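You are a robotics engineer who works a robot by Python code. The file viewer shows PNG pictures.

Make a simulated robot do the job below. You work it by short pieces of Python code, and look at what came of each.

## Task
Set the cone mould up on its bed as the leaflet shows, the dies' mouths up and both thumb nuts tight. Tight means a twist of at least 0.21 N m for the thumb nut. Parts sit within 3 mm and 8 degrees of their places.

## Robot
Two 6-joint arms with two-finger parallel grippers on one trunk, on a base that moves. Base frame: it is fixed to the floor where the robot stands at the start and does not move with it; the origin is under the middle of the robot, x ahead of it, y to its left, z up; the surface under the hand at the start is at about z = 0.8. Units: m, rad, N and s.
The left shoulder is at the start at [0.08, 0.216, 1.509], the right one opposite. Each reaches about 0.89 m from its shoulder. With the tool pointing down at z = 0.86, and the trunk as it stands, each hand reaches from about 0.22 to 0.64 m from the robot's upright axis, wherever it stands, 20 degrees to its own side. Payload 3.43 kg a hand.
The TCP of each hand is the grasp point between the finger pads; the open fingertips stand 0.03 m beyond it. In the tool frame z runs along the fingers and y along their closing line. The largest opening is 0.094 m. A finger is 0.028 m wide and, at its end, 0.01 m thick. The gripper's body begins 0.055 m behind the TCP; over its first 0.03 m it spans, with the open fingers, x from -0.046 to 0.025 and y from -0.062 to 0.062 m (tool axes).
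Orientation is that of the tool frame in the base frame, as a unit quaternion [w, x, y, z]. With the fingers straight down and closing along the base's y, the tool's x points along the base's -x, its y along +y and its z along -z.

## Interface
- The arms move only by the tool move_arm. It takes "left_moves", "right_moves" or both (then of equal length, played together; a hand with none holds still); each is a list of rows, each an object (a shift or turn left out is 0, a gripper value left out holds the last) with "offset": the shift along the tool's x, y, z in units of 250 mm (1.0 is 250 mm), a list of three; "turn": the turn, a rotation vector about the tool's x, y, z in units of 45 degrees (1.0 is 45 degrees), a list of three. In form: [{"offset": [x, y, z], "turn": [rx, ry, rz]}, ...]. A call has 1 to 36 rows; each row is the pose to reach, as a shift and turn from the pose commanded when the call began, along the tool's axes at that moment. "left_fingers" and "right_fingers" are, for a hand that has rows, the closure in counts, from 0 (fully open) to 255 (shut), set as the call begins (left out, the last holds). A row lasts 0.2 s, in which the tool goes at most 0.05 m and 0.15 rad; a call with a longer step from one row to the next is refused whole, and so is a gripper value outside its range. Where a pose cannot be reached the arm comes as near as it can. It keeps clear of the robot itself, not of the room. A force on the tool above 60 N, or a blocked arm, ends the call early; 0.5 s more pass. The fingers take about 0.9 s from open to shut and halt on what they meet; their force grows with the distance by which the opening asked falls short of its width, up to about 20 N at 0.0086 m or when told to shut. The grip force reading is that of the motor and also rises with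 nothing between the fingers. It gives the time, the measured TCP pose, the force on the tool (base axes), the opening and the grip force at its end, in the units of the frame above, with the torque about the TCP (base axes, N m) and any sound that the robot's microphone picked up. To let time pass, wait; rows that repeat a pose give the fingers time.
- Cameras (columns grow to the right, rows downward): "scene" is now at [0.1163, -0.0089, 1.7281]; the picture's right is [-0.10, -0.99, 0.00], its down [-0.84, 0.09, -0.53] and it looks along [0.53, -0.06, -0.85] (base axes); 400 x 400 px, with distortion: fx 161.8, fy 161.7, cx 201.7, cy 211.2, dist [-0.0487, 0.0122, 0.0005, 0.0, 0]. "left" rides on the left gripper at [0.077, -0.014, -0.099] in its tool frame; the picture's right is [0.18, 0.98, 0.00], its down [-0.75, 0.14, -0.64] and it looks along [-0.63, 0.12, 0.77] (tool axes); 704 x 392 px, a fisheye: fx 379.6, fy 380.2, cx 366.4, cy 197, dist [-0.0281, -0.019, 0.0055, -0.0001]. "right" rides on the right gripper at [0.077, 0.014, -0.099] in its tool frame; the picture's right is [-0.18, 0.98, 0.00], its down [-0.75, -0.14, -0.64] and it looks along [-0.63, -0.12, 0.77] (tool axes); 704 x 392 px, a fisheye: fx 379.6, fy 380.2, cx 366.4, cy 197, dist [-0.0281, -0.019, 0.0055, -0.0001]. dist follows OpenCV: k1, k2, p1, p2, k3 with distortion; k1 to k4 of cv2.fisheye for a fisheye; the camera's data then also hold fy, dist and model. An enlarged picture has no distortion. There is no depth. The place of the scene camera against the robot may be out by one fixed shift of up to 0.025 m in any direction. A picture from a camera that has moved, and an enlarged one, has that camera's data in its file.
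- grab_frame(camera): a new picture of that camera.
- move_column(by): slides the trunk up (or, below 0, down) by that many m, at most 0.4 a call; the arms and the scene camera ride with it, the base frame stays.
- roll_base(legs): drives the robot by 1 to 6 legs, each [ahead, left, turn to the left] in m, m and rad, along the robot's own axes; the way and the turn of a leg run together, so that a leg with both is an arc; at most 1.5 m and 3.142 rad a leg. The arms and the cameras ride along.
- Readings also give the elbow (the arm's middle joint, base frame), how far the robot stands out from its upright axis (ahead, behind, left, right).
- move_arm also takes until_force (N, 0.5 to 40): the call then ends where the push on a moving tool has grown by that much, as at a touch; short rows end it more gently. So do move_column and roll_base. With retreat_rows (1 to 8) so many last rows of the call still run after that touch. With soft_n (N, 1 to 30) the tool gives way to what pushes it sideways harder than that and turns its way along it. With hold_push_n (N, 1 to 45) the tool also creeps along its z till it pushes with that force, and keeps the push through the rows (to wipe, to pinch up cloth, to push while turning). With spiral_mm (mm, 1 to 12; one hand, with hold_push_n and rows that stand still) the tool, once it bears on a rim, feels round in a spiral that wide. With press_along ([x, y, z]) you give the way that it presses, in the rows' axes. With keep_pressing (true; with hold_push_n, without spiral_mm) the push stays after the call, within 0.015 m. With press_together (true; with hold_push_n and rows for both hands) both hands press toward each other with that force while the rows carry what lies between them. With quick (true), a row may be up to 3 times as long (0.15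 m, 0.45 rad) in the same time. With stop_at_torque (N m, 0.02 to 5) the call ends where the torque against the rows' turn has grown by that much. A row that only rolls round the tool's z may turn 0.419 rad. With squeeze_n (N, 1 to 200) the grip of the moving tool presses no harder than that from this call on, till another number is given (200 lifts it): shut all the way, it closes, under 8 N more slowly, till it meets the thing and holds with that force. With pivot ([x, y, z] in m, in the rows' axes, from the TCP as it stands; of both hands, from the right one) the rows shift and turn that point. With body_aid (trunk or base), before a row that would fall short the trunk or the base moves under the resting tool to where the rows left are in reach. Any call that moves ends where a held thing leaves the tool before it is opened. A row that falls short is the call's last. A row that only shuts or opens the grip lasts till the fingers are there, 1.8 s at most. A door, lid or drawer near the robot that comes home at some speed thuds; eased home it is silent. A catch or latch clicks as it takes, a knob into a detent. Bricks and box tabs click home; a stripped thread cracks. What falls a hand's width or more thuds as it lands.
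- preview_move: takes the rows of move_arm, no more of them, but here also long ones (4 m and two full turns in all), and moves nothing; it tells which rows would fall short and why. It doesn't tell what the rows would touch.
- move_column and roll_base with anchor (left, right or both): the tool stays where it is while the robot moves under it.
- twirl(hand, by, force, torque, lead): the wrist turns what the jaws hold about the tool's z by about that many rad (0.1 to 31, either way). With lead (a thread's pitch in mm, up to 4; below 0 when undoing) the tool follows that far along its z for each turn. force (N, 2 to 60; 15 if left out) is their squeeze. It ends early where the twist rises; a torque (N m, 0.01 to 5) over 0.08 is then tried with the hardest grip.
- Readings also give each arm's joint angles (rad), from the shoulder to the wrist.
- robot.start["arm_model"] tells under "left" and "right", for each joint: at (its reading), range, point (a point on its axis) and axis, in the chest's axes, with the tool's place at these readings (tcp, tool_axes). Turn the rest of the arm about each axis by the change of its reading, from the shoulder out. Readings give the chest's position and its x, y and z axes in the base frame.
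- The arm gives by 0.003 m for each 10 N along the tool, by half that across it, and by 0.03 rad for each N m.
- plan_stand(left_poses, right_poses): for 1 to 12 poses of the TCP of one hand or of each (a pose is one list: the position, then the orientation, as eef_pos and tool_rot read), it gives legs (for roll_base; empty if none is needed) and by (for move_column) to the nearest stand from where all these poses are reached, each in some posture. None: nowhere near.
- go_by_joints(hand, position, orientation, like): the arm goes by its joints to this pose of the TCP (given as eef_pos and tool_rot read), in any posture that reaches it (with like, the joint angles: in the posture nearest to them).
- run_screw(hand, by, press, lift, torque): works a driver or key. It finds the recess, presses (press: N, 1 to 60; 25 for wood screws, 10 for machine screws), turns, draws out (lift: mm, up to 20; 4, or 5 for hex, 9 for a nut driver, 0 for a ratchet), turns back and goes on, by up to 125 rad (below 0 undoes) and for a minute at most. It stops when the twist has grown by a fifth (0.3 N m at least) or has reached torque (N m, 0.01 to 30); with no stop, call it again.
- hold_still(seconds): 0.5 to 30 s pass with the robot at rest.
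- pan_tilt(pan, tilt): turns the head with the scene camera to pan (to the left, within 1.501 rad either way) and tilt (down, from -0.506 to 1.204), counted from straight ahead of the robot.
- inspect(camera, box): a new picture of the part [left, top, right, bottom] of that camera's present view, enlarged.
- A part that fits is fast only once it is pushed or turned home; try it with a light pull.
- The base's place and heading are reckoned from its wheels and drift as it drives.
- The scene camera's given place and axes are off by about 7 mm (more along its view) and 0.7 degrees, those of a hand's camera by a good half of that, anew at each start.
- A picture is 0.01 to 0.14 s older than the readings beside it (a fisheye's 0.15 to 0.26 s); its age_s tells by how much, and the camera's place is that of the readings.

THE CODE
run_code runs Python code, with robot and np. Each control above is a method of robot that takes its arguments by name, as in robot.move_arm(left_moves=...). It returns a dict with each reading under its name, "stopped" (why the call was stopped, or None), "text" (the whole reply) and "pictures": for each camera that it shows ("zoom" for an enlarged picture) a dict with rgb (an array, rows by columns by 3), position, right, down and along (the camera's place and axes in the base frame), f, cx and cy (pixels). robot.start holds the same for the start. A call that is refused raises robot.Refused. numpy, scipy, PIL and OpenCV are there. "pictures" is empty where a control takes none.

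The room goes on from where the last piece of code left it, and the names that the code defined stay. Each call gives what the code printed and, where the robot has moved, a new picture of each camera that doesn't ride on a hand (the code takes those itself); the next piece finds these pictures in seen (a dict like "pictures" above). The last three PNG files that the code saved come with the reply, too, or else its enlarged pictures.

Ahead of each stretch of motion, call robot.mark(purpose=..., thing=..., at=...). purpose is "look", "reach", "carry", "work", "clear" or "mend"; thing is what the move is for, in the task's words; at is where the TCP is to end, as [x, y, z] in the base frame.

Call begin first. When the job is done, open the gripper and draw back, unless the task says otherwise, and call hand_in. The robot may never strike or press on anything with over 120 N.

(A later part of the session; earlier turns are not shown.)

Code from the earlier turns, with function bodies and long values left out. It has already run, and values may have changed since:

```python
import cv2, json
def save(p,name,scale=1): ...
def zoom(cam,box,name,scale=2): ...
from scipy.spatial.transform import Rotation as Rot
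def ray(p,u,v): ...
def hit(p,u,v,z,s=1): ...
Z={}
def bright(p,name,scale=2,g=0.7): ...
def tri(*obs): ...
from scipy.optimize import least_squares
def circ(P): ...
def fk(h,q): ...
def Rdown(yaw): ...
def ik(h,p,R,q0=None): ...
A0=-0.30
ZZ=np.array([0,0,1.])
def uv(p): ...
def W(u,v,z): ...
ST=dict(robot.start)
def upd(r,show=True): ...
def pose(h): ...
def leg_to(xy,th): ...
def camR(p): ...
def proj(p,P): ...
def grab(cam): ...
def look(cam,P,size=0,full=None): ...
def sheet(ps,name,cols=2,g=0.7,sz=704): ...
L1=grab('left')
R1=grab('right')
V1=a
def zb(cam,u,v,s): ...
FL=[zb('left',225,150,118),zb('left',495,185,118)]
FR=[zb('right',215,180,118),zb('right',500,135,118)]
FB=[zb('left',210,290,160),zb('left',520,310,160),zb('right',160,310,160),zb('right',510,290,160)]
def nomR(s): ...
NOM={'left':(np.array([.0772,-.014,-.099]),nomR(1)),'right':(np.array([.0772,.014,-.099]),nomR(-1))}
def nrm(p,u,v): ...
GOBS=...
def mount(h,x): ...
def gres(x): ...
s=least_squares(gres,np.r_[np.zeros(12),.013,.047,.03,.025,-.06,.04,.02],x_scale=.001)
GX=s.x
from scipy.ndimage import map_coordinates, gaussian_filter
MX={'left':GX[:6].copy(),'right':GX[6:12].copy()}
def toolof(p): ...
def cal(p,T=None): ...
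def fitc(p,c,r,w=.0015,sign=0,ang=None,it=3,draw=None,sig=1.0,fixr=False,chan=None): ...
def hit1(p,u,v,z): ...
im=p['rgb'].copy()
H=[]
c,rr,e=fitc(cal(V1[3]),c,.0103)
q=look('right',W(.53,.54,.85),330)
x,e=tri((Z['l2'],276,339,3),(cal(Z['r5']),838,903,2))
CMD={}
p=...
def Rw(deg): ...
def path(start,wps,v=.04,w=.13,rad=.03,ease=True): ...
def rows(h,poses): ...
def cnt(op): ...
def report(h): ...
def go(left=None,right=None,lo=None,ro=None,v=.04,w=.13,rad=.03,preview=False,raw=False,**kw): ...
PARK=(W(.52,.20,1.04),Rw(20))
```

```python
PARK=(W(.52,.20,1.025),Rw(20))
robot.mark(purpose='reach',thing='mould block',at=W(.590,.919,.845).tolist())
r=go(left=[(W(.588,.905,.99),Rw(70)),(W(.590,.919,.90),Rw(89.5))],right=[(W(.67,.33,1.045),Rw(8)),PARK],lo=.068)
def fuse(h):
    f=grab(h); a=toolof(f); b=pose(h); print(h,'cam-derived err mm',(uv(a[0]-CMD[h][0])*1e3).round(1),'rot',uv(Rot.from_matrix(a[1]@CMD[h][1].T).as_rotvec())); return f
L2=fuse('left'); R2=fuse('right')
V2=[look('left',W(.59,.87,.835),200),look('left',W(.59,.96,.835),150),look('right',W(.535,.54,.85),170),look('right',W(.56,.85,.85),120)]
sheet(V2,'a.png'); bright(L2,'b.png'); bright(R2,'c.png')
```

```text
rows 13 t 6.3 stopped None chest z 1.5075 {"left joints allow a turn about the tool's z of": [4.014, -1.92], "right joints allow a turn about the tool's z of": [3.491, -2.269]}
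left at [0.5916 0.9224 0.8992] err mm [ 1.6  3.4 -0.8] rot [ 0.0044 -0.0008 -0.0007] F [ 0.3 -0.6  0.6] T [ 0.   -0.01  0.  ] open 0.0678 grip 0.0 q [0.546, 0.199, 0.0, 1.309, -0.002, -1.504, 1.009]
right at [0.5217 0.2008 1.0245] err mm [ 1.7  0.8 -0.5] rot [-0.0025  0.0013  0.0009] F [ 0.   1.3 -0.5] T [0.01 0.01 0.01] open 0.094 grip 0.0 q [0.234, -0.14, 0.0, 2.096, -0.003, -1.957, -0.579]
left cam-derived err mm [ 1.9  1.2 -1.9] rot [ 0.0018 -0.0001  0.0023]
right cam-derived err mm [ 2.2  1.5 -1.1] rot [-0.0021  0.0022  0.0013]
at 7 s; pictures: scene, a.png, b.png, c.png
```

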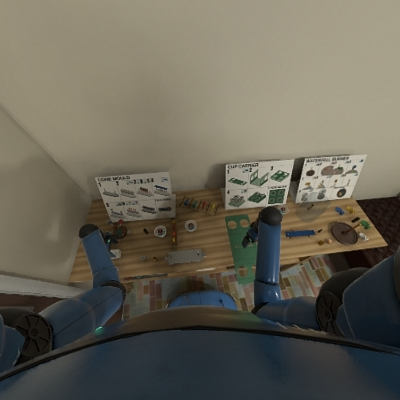

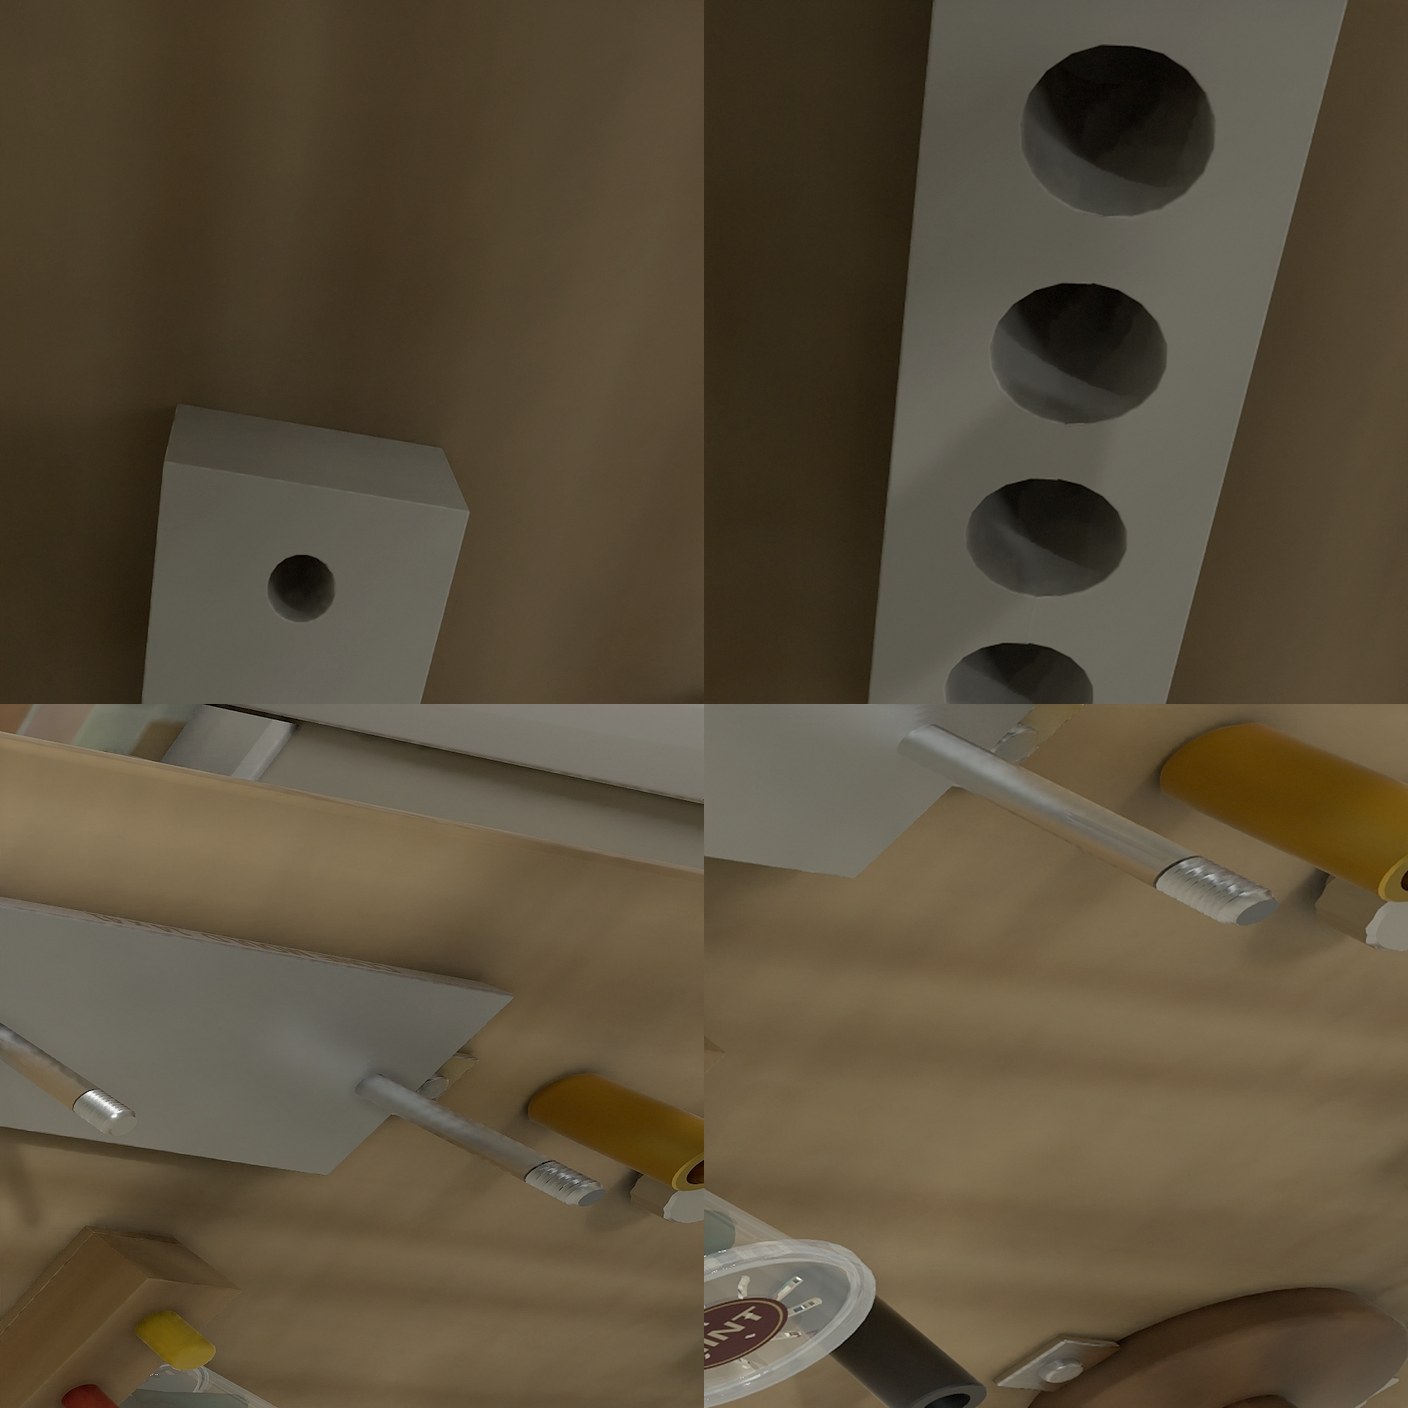

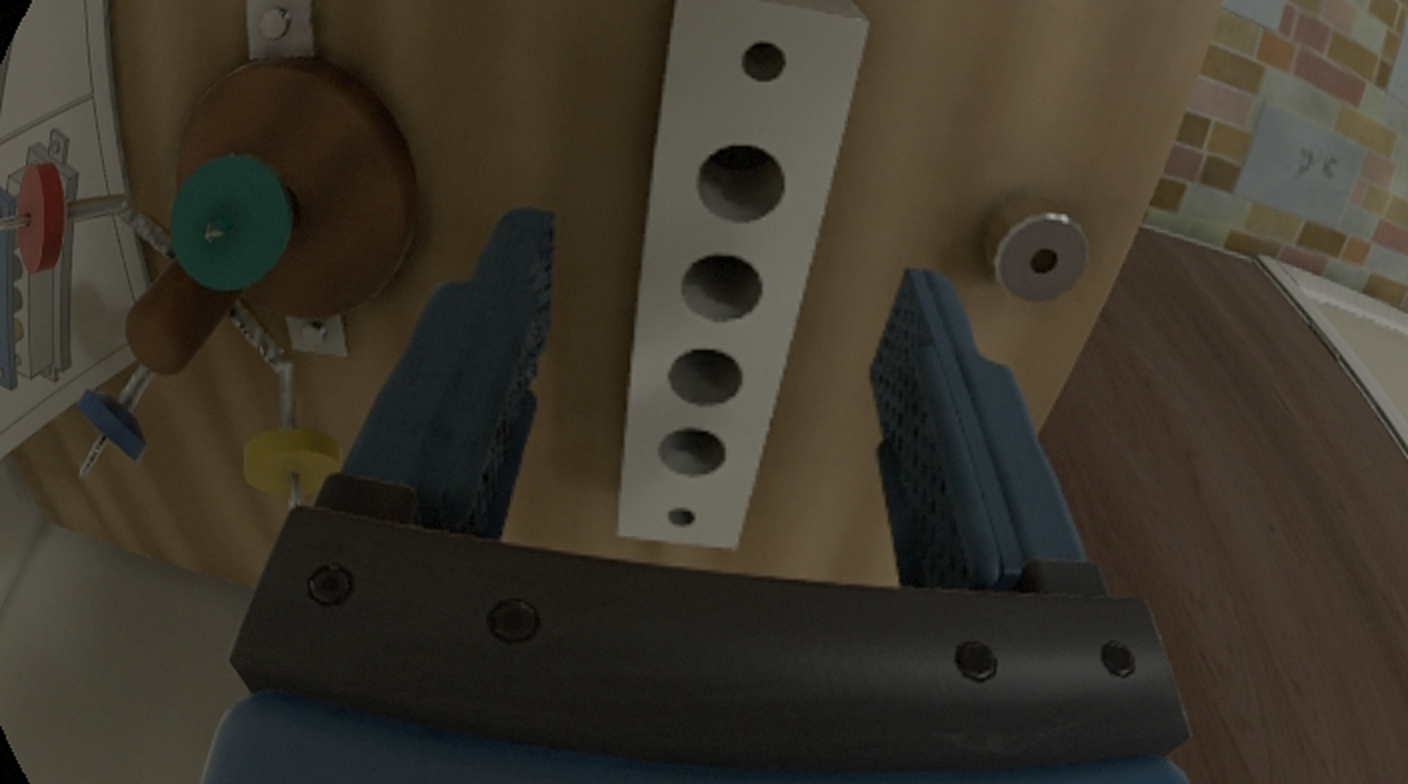

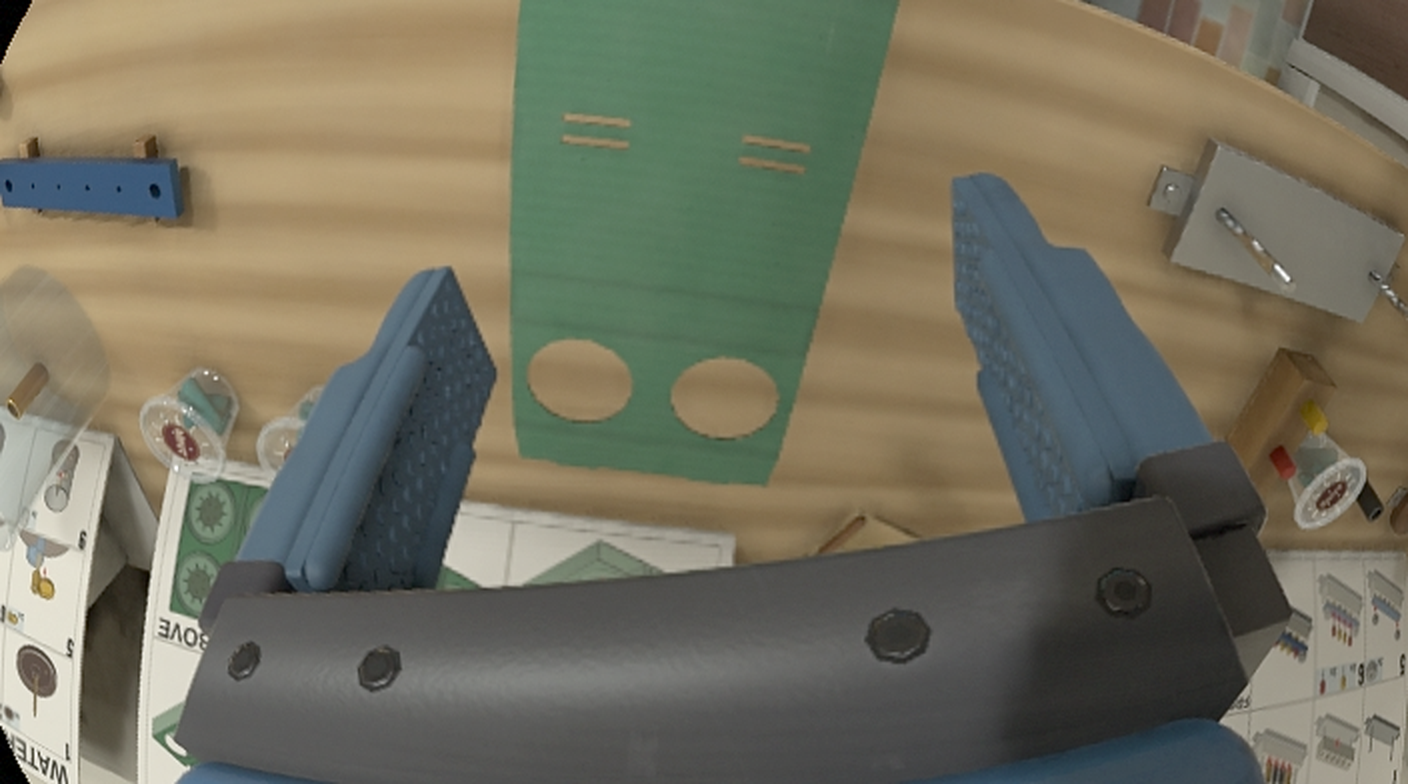

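```python
Z['s2']=zoom('scene',[90,150,250,310],'a.png',3)
def lookp(cam,Ps,m=8):
    full=grab(cam); H,Wd=full['rgb'].shape[:2]; q=proj(cal(full) if cam!='scene' else full,np.array(Ps))
    l,t=q.min(0)-m; r,b=q.max(0)+m
    box=[float(np.clip(l,0,Wd-10)),float(np.clip(t,0,H-10)),float(np.clip(r,10,Wd)),float(np.clip(b,10,H))]
    p=robot.inspect(camera=cam,box=box)['pictures']['zoom']; p['cam']=cam; return p
L2=grab('left'); p=cal(L2)
H=[hit(p,u,v,.835,2) for u,v in[(763,62),(741,183),(722,288),(705,377),(691,452),(681,517)]]; print([uv(x) for x in H]); print('nut2',uv(hit(p,1043,260,.815,2)))
V2b=lookp('left',H,30); p=cal(V2b); im=p['rgb'].copy(); H2=[]
for c,r in zip(H,[.0048,.0105,.0105,.0105,.0105,.0048]):
    c,rr,e=fitc(p,c,r,sign=1,draw=im); H2.append(c); print(uv(c),rr,e)
print(np.linalg.norm(np.diff(H2,axis=0),axis=1),np.linalg.norm(H2[0]-H2[-1]))
sheet([im],'b.png',cols=1)
```

```text
[array([0.5903, 0.8801, 0.835 ]), array([0.5898, 0.9101, 0.835 ]), array([0.5894, 0.9396, 0.835 ]), array([0.5893, 0.9688, 0.835 ]), array([0.5892, 0.9981, 0.835 ]), array([0.5885, 1.0285, 0.835 ])]
nut2 [0.4971 0.9241 0.815 ]
[0.5904 0.8788 0.835 ] 0.00501 0.00022
[0.5898 0.9108 0.835 ] 0.01056 0.00027
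[0.5889 0.938  0.835 ] 0.01077 0.00034
[0.5904 0.9703 0.835 ] 0.00912 0.00019
[0.5897 0.9994 0.835 ] 0.01111 0.00032
[0.588  1.0296 0.835 ] 0.00411 0.00019
[0.0321 0.0272 0.0323 0.0291 0.0303] 0.1508457433005734
at 7 s; pictures: a.png, b.png
```

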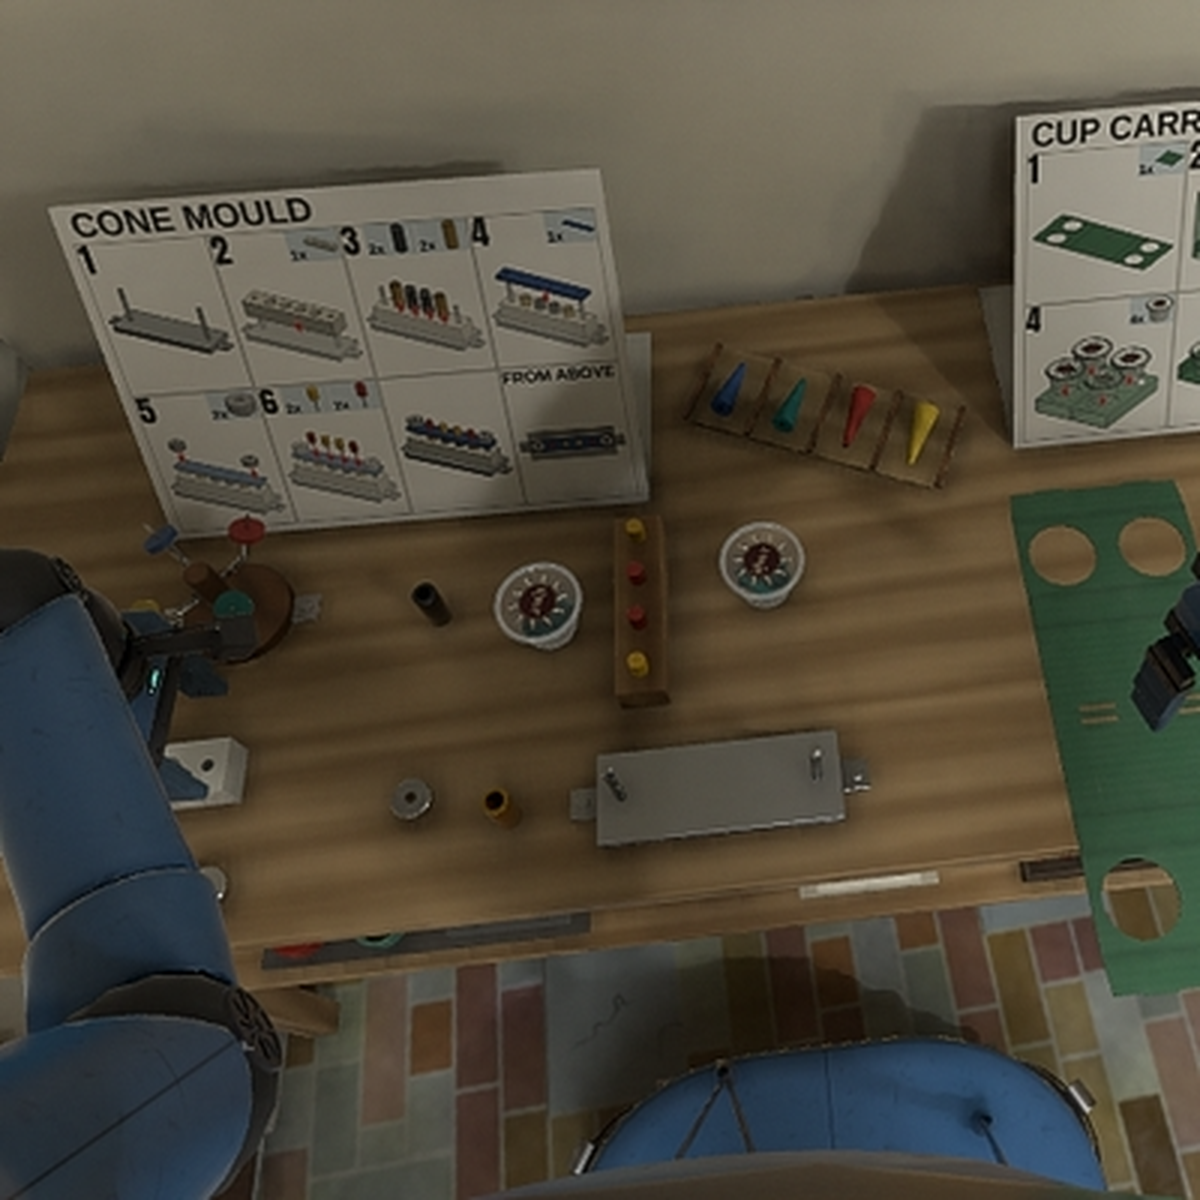

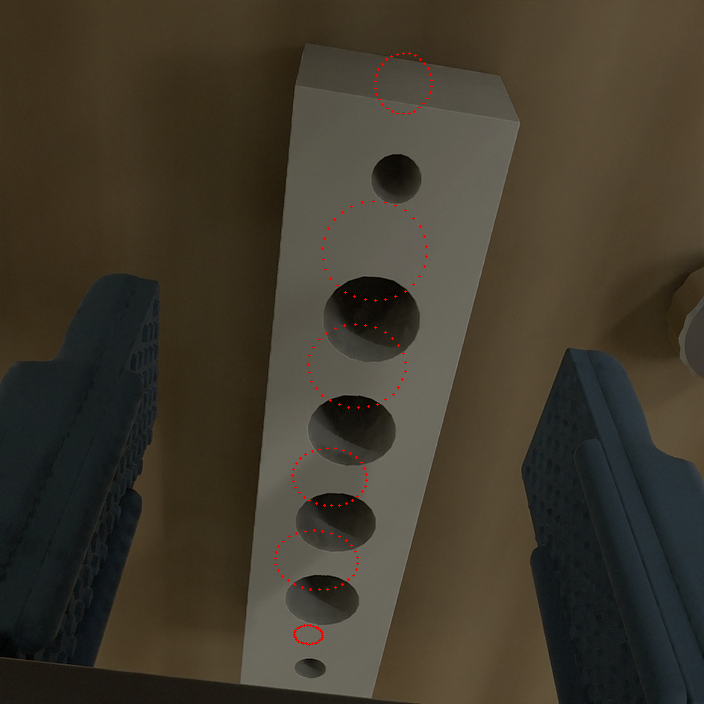

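```python
import time
print('scene',uv(hit(Z['s1'],322,745,.835,3)),uv(hit(Z['s2'],207,765,.835,3)))
print('V2b',uv(hit1(cal(V2b),396,178,.835)),'V2[0]',uv(hit1(cal(V2[0]),301,588,.835)))
fr=[]
for i in range(3):
    fr.append(grab('left')); time.sleep(.4)
bright({'rgb':np.vstack([f['rgb'] for f in fr])},'a.png',1)
Z['s3']=zoom('scene',[50,170,190,310],'b.png',3)
```

```text
scene [0.5995 0.8465 0.835 ] [0.5924 0.9334 0.835 ]
V2b [0.5884 0.8954 0.835 ] V2[0] [0.5884 0.8954 0.835 ]
at 7 s; pictures: a.png, b.png
```

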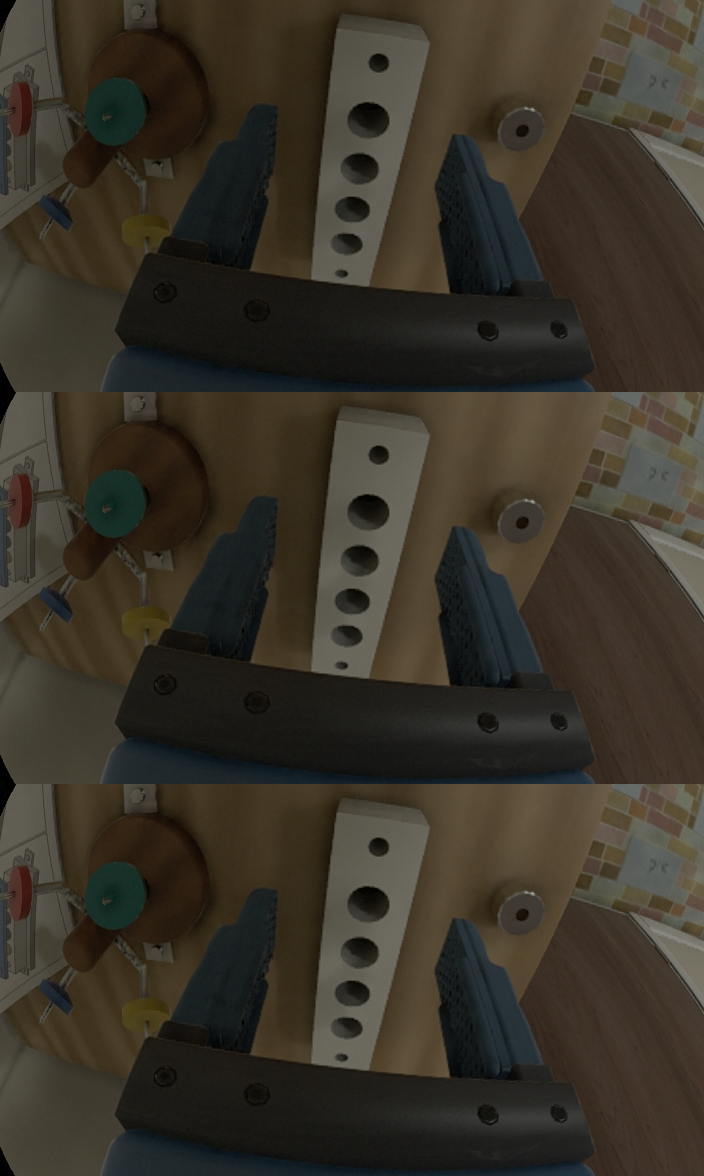

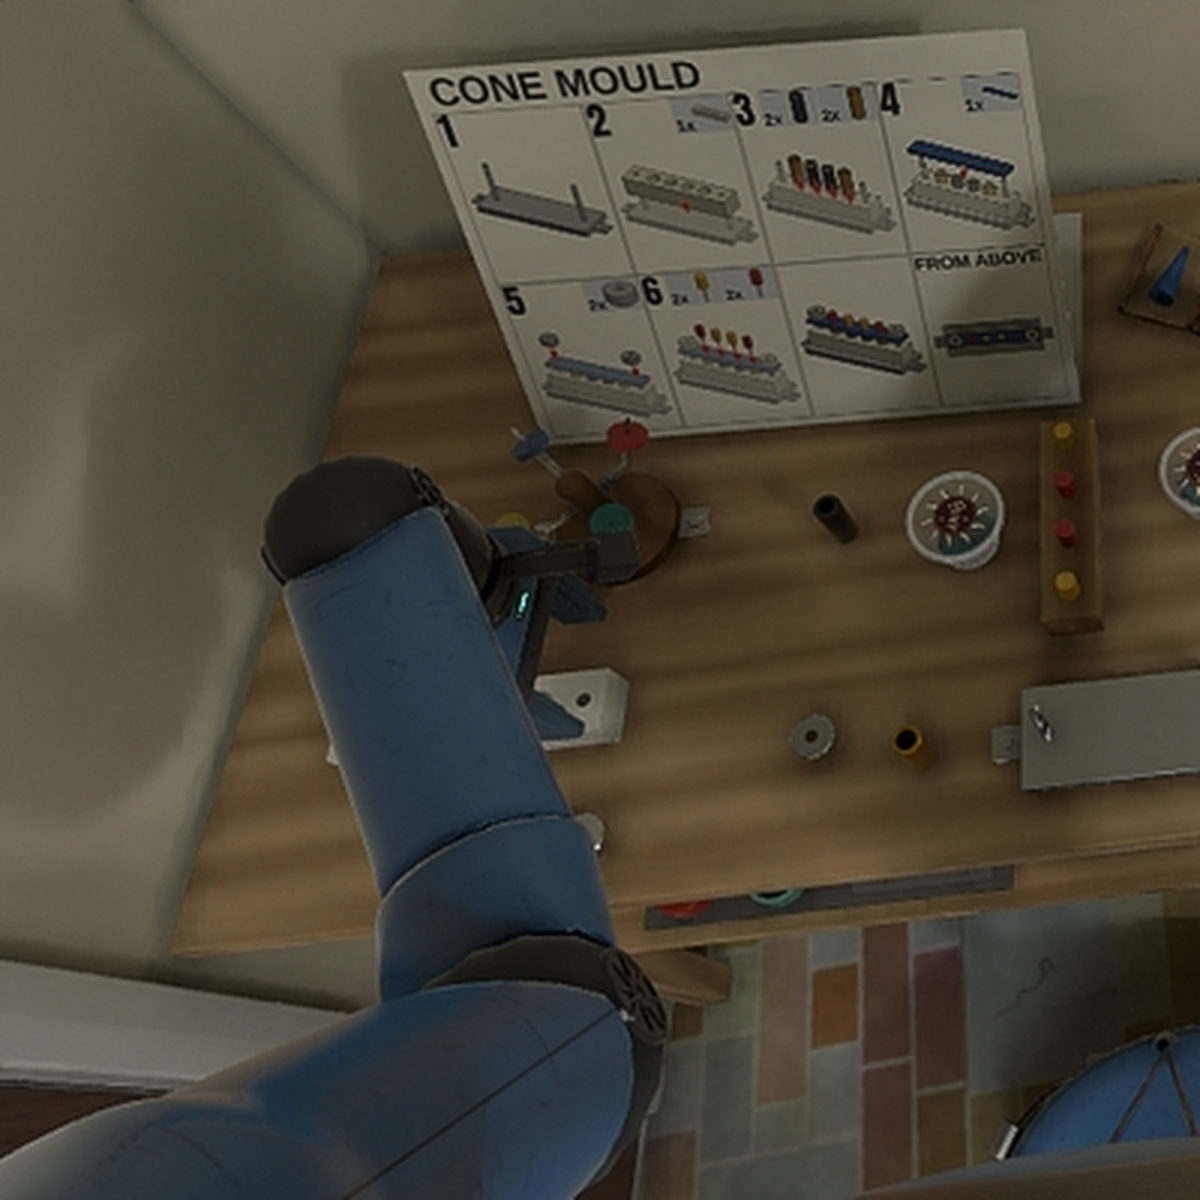

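```python
r=upd(robot.hold_still(seconds=1.0)); print(r['t'],{k:v for k,v in r.items() if k not in robot.start}); report('left'); report('right')
L3=fuse('left'); R3=fuse('right'); bright(L3,'a.png')
Z['s4']=zoom('scene',[50,170,190,310],'b.png',3)
```

```text
7.5 {'left_mean force': [0.11, 0.08, 0.13], 'right_mean force': [0.08, 0.24, 0.08]}
left at [0.5918 0.9227 0.8995] err mm [ 1.8  3.7 -0.5] rot [ 0.0028  0.0004 -0.0007] F [1.2 0.9 0.1] T [-0.01 -0.04 -0.04] open 0.0678 grip 0.1 q [0.548, 0.201, 0.0, 1.307, 0.0, -1.508, 1.007]
right at [0.5218 0.2009 1.0246] err mm [ 1.8  0.9 -0.4] rot [-0.0044  0.0006  0.0009] F [-0.2 -0.2  0.8] T [0. 0. 0.] open 0.094 grip 0.1 q [0.234, -0.14, 0.0, 2.096, -0.003, -1.957, -0.578]
left cam-derived err mm [1.  2.8 0.4] rot [ 0.0013  0.0004 -0.0012]
right cam-derived err mm [ 2.3  1.7 -1. ] rot [-0.0024  0.0022  0.0009]
at 8 s; pictures: scene, a.png, b.png
```

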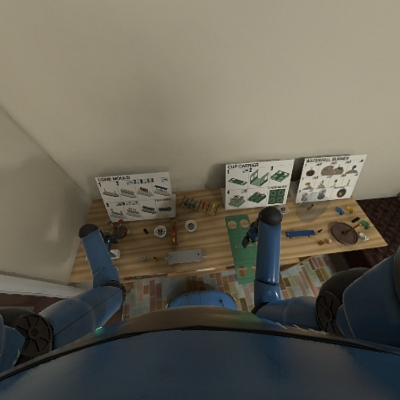

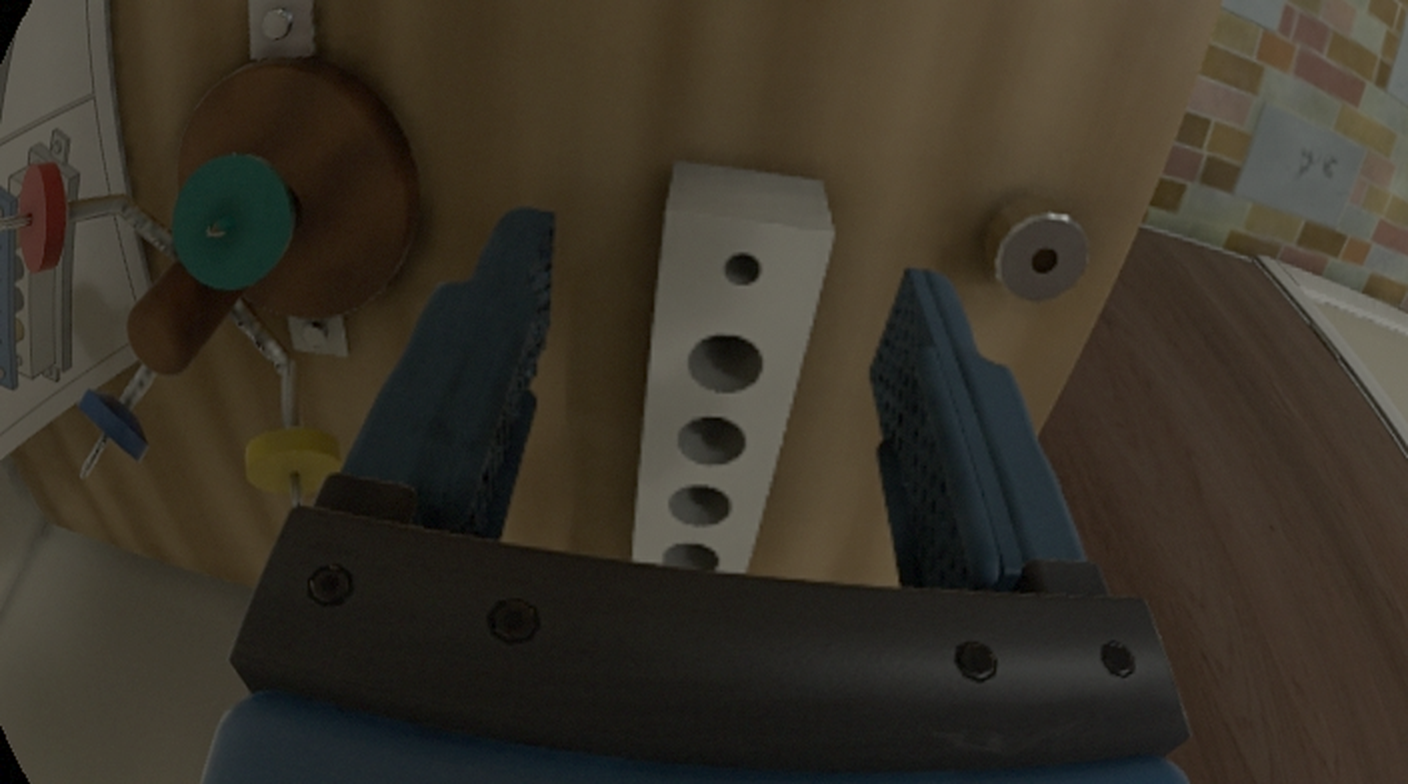

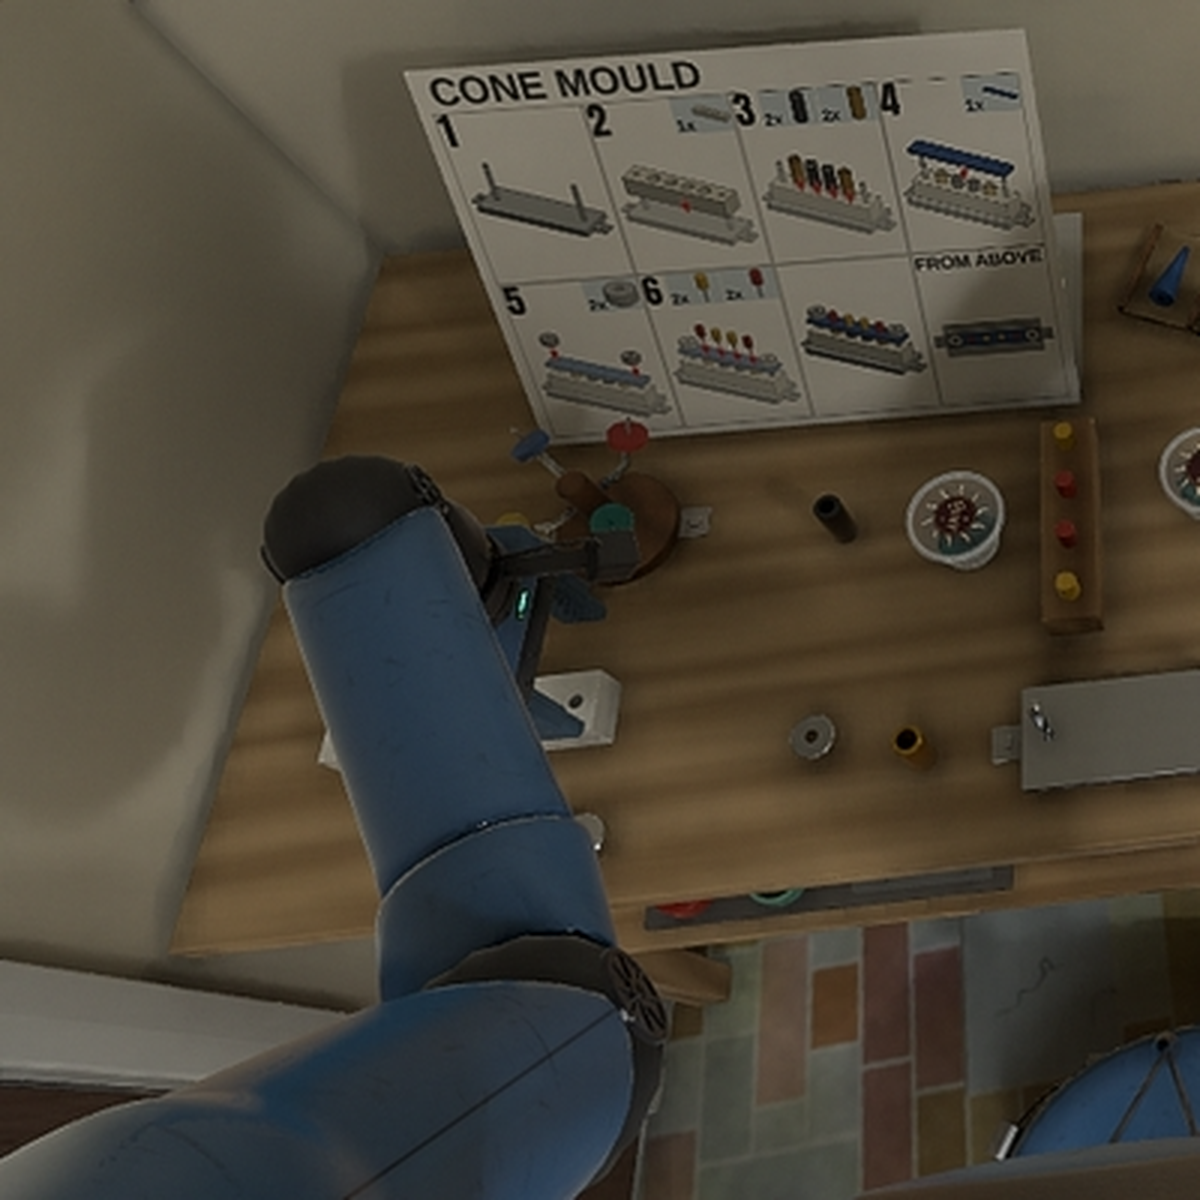

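```python
def T_of(h,f=None):
    """tool pose: commanded orientation, position averaged from both readings"""
    f=f or grab(h); return ((toolof(f)[0]+pose(h)[0])/2,CMD[h][1])
T=T_of('left'); p=cal(L3,T)
H=[hit(p,u,v,.832,2) for u,v in[(742,269),(725,363),(711,441),(699,505)]]
V3=lookp('left',H,35); p=cal(V3,T); im=p['rgb'].copy(); H2=[]
for c,r in zip(H,[.0048,.0105,.0105,.0105]):
    c,rr,e=fitc(p,c,r,sign=1,draw=im); H2.append(c); print(uv(c),rr,e)
print(np.linalg.norm(np.diff(H2,axis=0),axis=1),np.linalg.norm(H2[0]-H2[-1]))
k=.091/np.linalg.norm(H2[0]-H2[-1]); H3=[p['position']+(c-p['position'])*k for c in H2]
d=(H3[-1]-H3[0])/.091; BC=H3[0]+.076*d; byaw=np.degrees(np.arctan2(uv(d)[1],uv(d)[0])); print('centre',uv(BC),byaw)
print('scene',uv(hit(Z['s4'],575,701,.832,3)))
print('wall',uv(hit(Z['s4'],172,950,.8,3)),uv(hit(Z['s4'],383,258,.8,3)))
print('yellow disc',[uv(hit(cal(L3),293,462,z,2)) for z in (.88,.89)])
sheet([im],'a.png',cols=1)
b=uv(BC)
go(left=[(W(b[0]-.002,b[1]-.003,.885),Rw(byaw)),(W(b[0]-.002,b[1]-.003,.840),Rw(byaw))],preview=True)
```

```text
[0.584 0.938 0.832] 0.00483 3e-05
[0.5832 0.9692 0.832 ] 0.01053 6e-05
[0.5825 0.9993 0.832 ] 0.01052 6e-05
[0.5818 1.0295 0.832 ] 0.01049 6e-05
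[0.0312 0.0301 0.0301] 0.09144135580069307
centre [0.5823 1.0135 0.8328] 91.35842909929428
scene [0.5929 0.9402 0.832 ]
wall [0.4635 1.1851 0.8   ] [1.0182 1.1955 0.8   ]
yellow disc [array([0.695 , 0.9813, 0.88  ]), array([0.6873, 0.9695, 0.89  ])]
5 every row is in reach
at 8 s; pictures: scene, a.png
```

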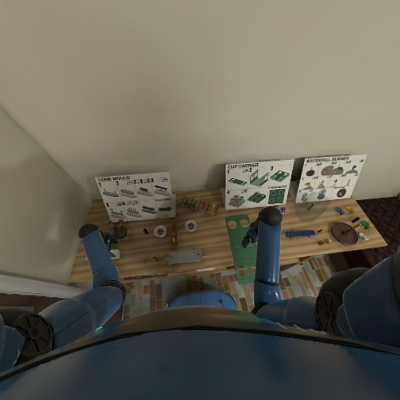

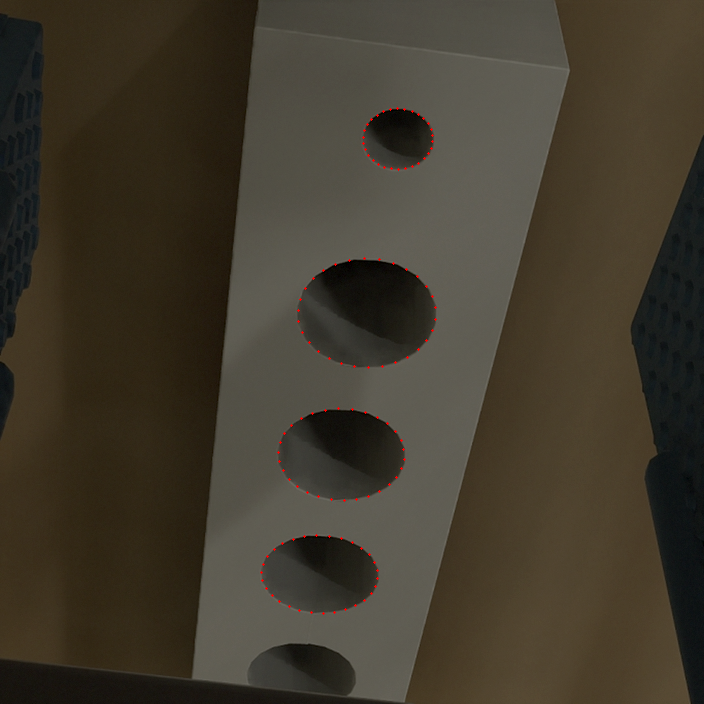

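```python
CMD['left']=(T[0],CMD['left'][1]); CMD['right']=(T_of('right')[0],CMD['right'][1])
robot.mark(purpose='reach',thing='mould block',at=W(b[0],b[1],.841).tolist())
r=go(left=[(W(b[0],b[1]-.004,.882),Rw(byaw)),(W(b[0],b[1],.841),Rw(byaw))],v=.035,rad=.02)
L4=fuse('left'); bright(L4,'b.png')
HO=np.array([-.076,-.045,-.015,.015,.045,.076])
def fitrow(p,C,d,idx,rs,draw=None,w=.002,sign=1,quiet=False):
    out=[]
    for i,r in zip(idx,rs):
        c,rr,e=fitc(p,C+HO[i]*d,r,w=w,sign=sign,draw=draw,it=4); out.append(c)
        if not quiet: print('  ',i,uv(c),rr,e)
    out=np.array(out); A=np.c_[np.ones(len(idx)),HO[idx]]; s=np.linalg.lstsq(A,out,rcond=None)[0]; k=1/np.linalg.norm(s[1])
    Cc=p['position']+(s[0]-p['position'])*k; d=s[1]*k; y=np.degrees(np.arctan2(uv(d)[1],uv(d)[0]))
    print('row centre',uv(Cc),'yaw',round(y,2),'resid mm',(np.linalg.norm(out-A@s,axis=1)*1e3).round(2)); return Cc,d,y
V4=lookp('left',[BC+HO[i]*d for i in range(5)],45); p=cal(V4,CMD['left']); im=p['rgb'].copy()
fitrow(p,BC,d,[1,2,3,4],[.0105]*4,draw=im,w=.003); sheet([im],'a.png',cols=1)
```

```text
rows 5 t 8.9 stopped None chest z 1.5075 {"left joints allow a turn about the tool's z of": [3.84, -2.094]}
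left at [0.5825 1.0136 0.8386] err mm [ 0.2  0.1 -2.4] rot [-0.0016  0.0012 -0.0019] F [ 0.3  0.5 -0.1] T [0.01 0.01 0.01] open 0.0678 grip 0.2 q [0.726, 0.449, 0.0, 0.738, 0.002, -1.187, 0.859]
left cam-derived err mm [ 1.1 -0.8 -0.4] rot [-0.0026  0.0003 -0.0018]
   1 [0.5847 0.9676 0.8328] 0.01013 4e-05
   2 [0.5839 0.9967 0.8328] 0.01014 4e-05
   3 [0.5833 1.0258 0.8328] 0.01014 5e-05
   4 [0.5825 1.0551 0.8328] 0.01017 5e-05
row centre [0.5832 1.0135 0.8298] yaw 91.45 resid mm [0.04 0.04 0.05 0.04]
at 9 s; pictures: scene, b.png, a.png
```

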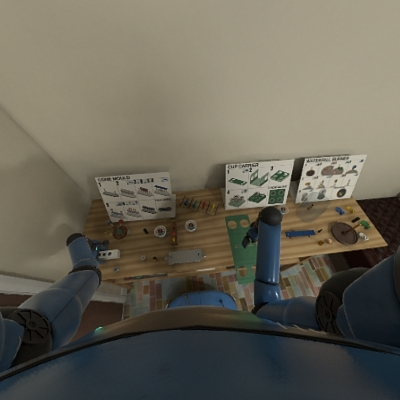

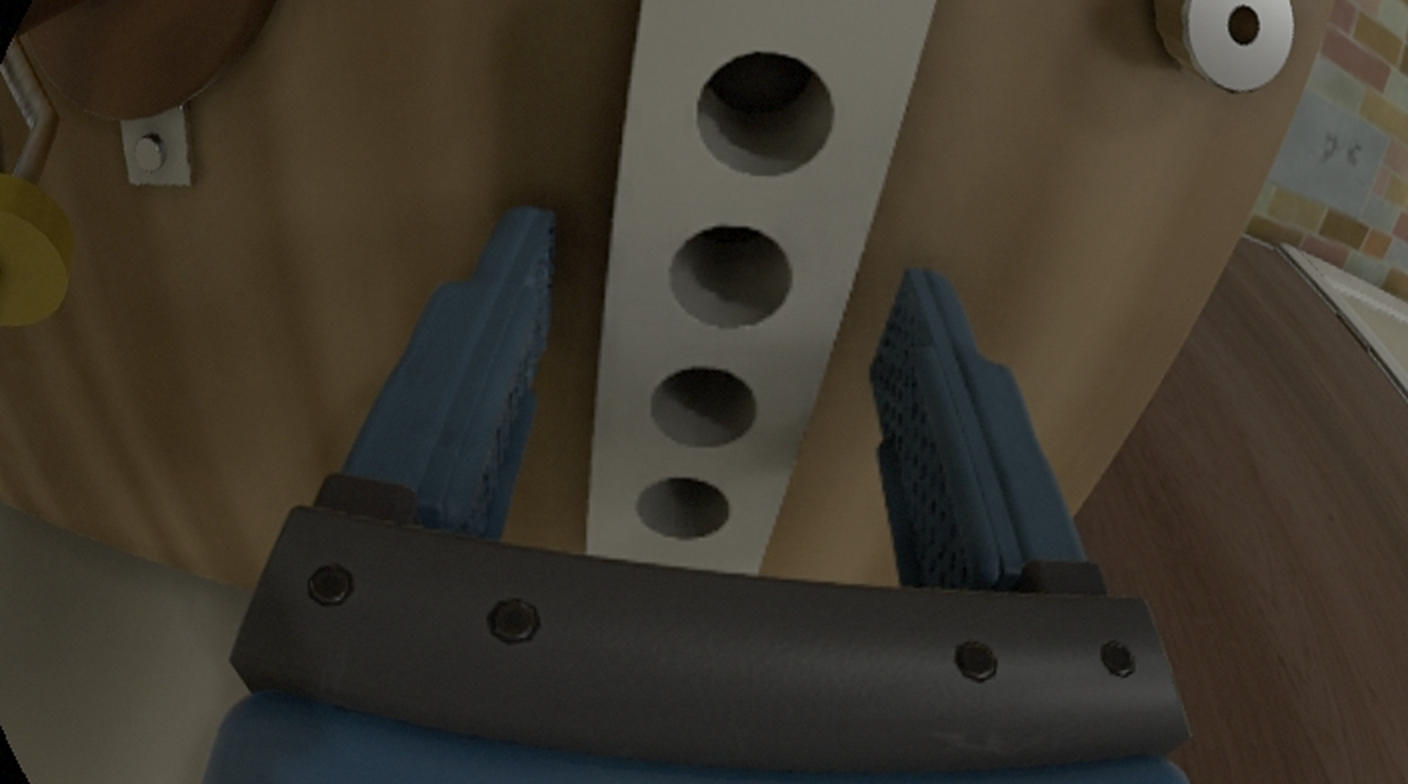

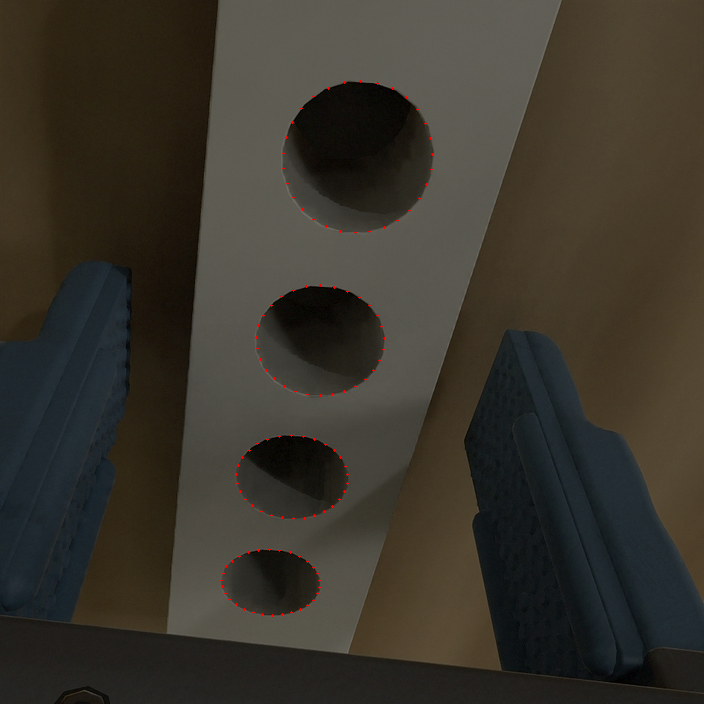

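```python
RB0=[lookp('right',[W(.5353,.4614,.883)],20),lookp('right',[W(.5,.43,.81),W(.57,.43,.81),W(.535,.62,.93),W(.5,.63,.81)],20),lookp('right',[W(.5333,.6139,.883)],40)]
sheet(RB0,'b.png')
def grip(h,op,n=1,**kw):
    r=upd(robot.move_arm(**{h+'_moves':[{'offset':[0,0,0]}]*n,h+'_fingers':cnt(op)},**kw))
    print('grip t',r['t'],r['stopped'],{k:v for k,v in r.items() if k not in robot.start and 'allow' not in k}); report(h); return r
r=grip('left',0)
V5=lookp('left',[BC+HO[i]*d for i in range(5)],45); p=cal(V5,CMD['left']); im=p['rgb'].copy()
Cb,db,yb=fitrow(p,BC,d,[1,2,3,4],[.0105]*4,draw=im,w=.003); sheet([im],'a.png',cols=1)
```

```text
grip t 10.2 None {'left_mean force': [-0.28, 0.11, 0.5], 'right_mean force': [0.07, 0.13, -0.17]}
left at [0.5825 1.0139 0.8389] err mm [ 0.2  0.4 -2.1] rot [ 0.      0.     -0.0019] F [0.1 0.  2.1] T [-0.2   0.   -0.02] open 0.0419 grip 20.0 q [0.724, 0.449, 0.0, 0.738, 0.002, -1.187, 0.86]
   1 [0.5832 0.9688 0.8328] 0.01056 5e-05
   2 [0.5825 0.9991 0.8328] 0.01055 6e-05
   3 [0.5817 1.0294 0.8328] 0.01055 6e-05
   4 [0.5809 1.0597 0.8328] 0.01055 5e-05
row centre [0.5822 1.0134 0.8339] yaw 91.44 resid mm [0.01 0.02 0.03 0.01]
at 10 s; pictures: scene, b.png, a.png
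```

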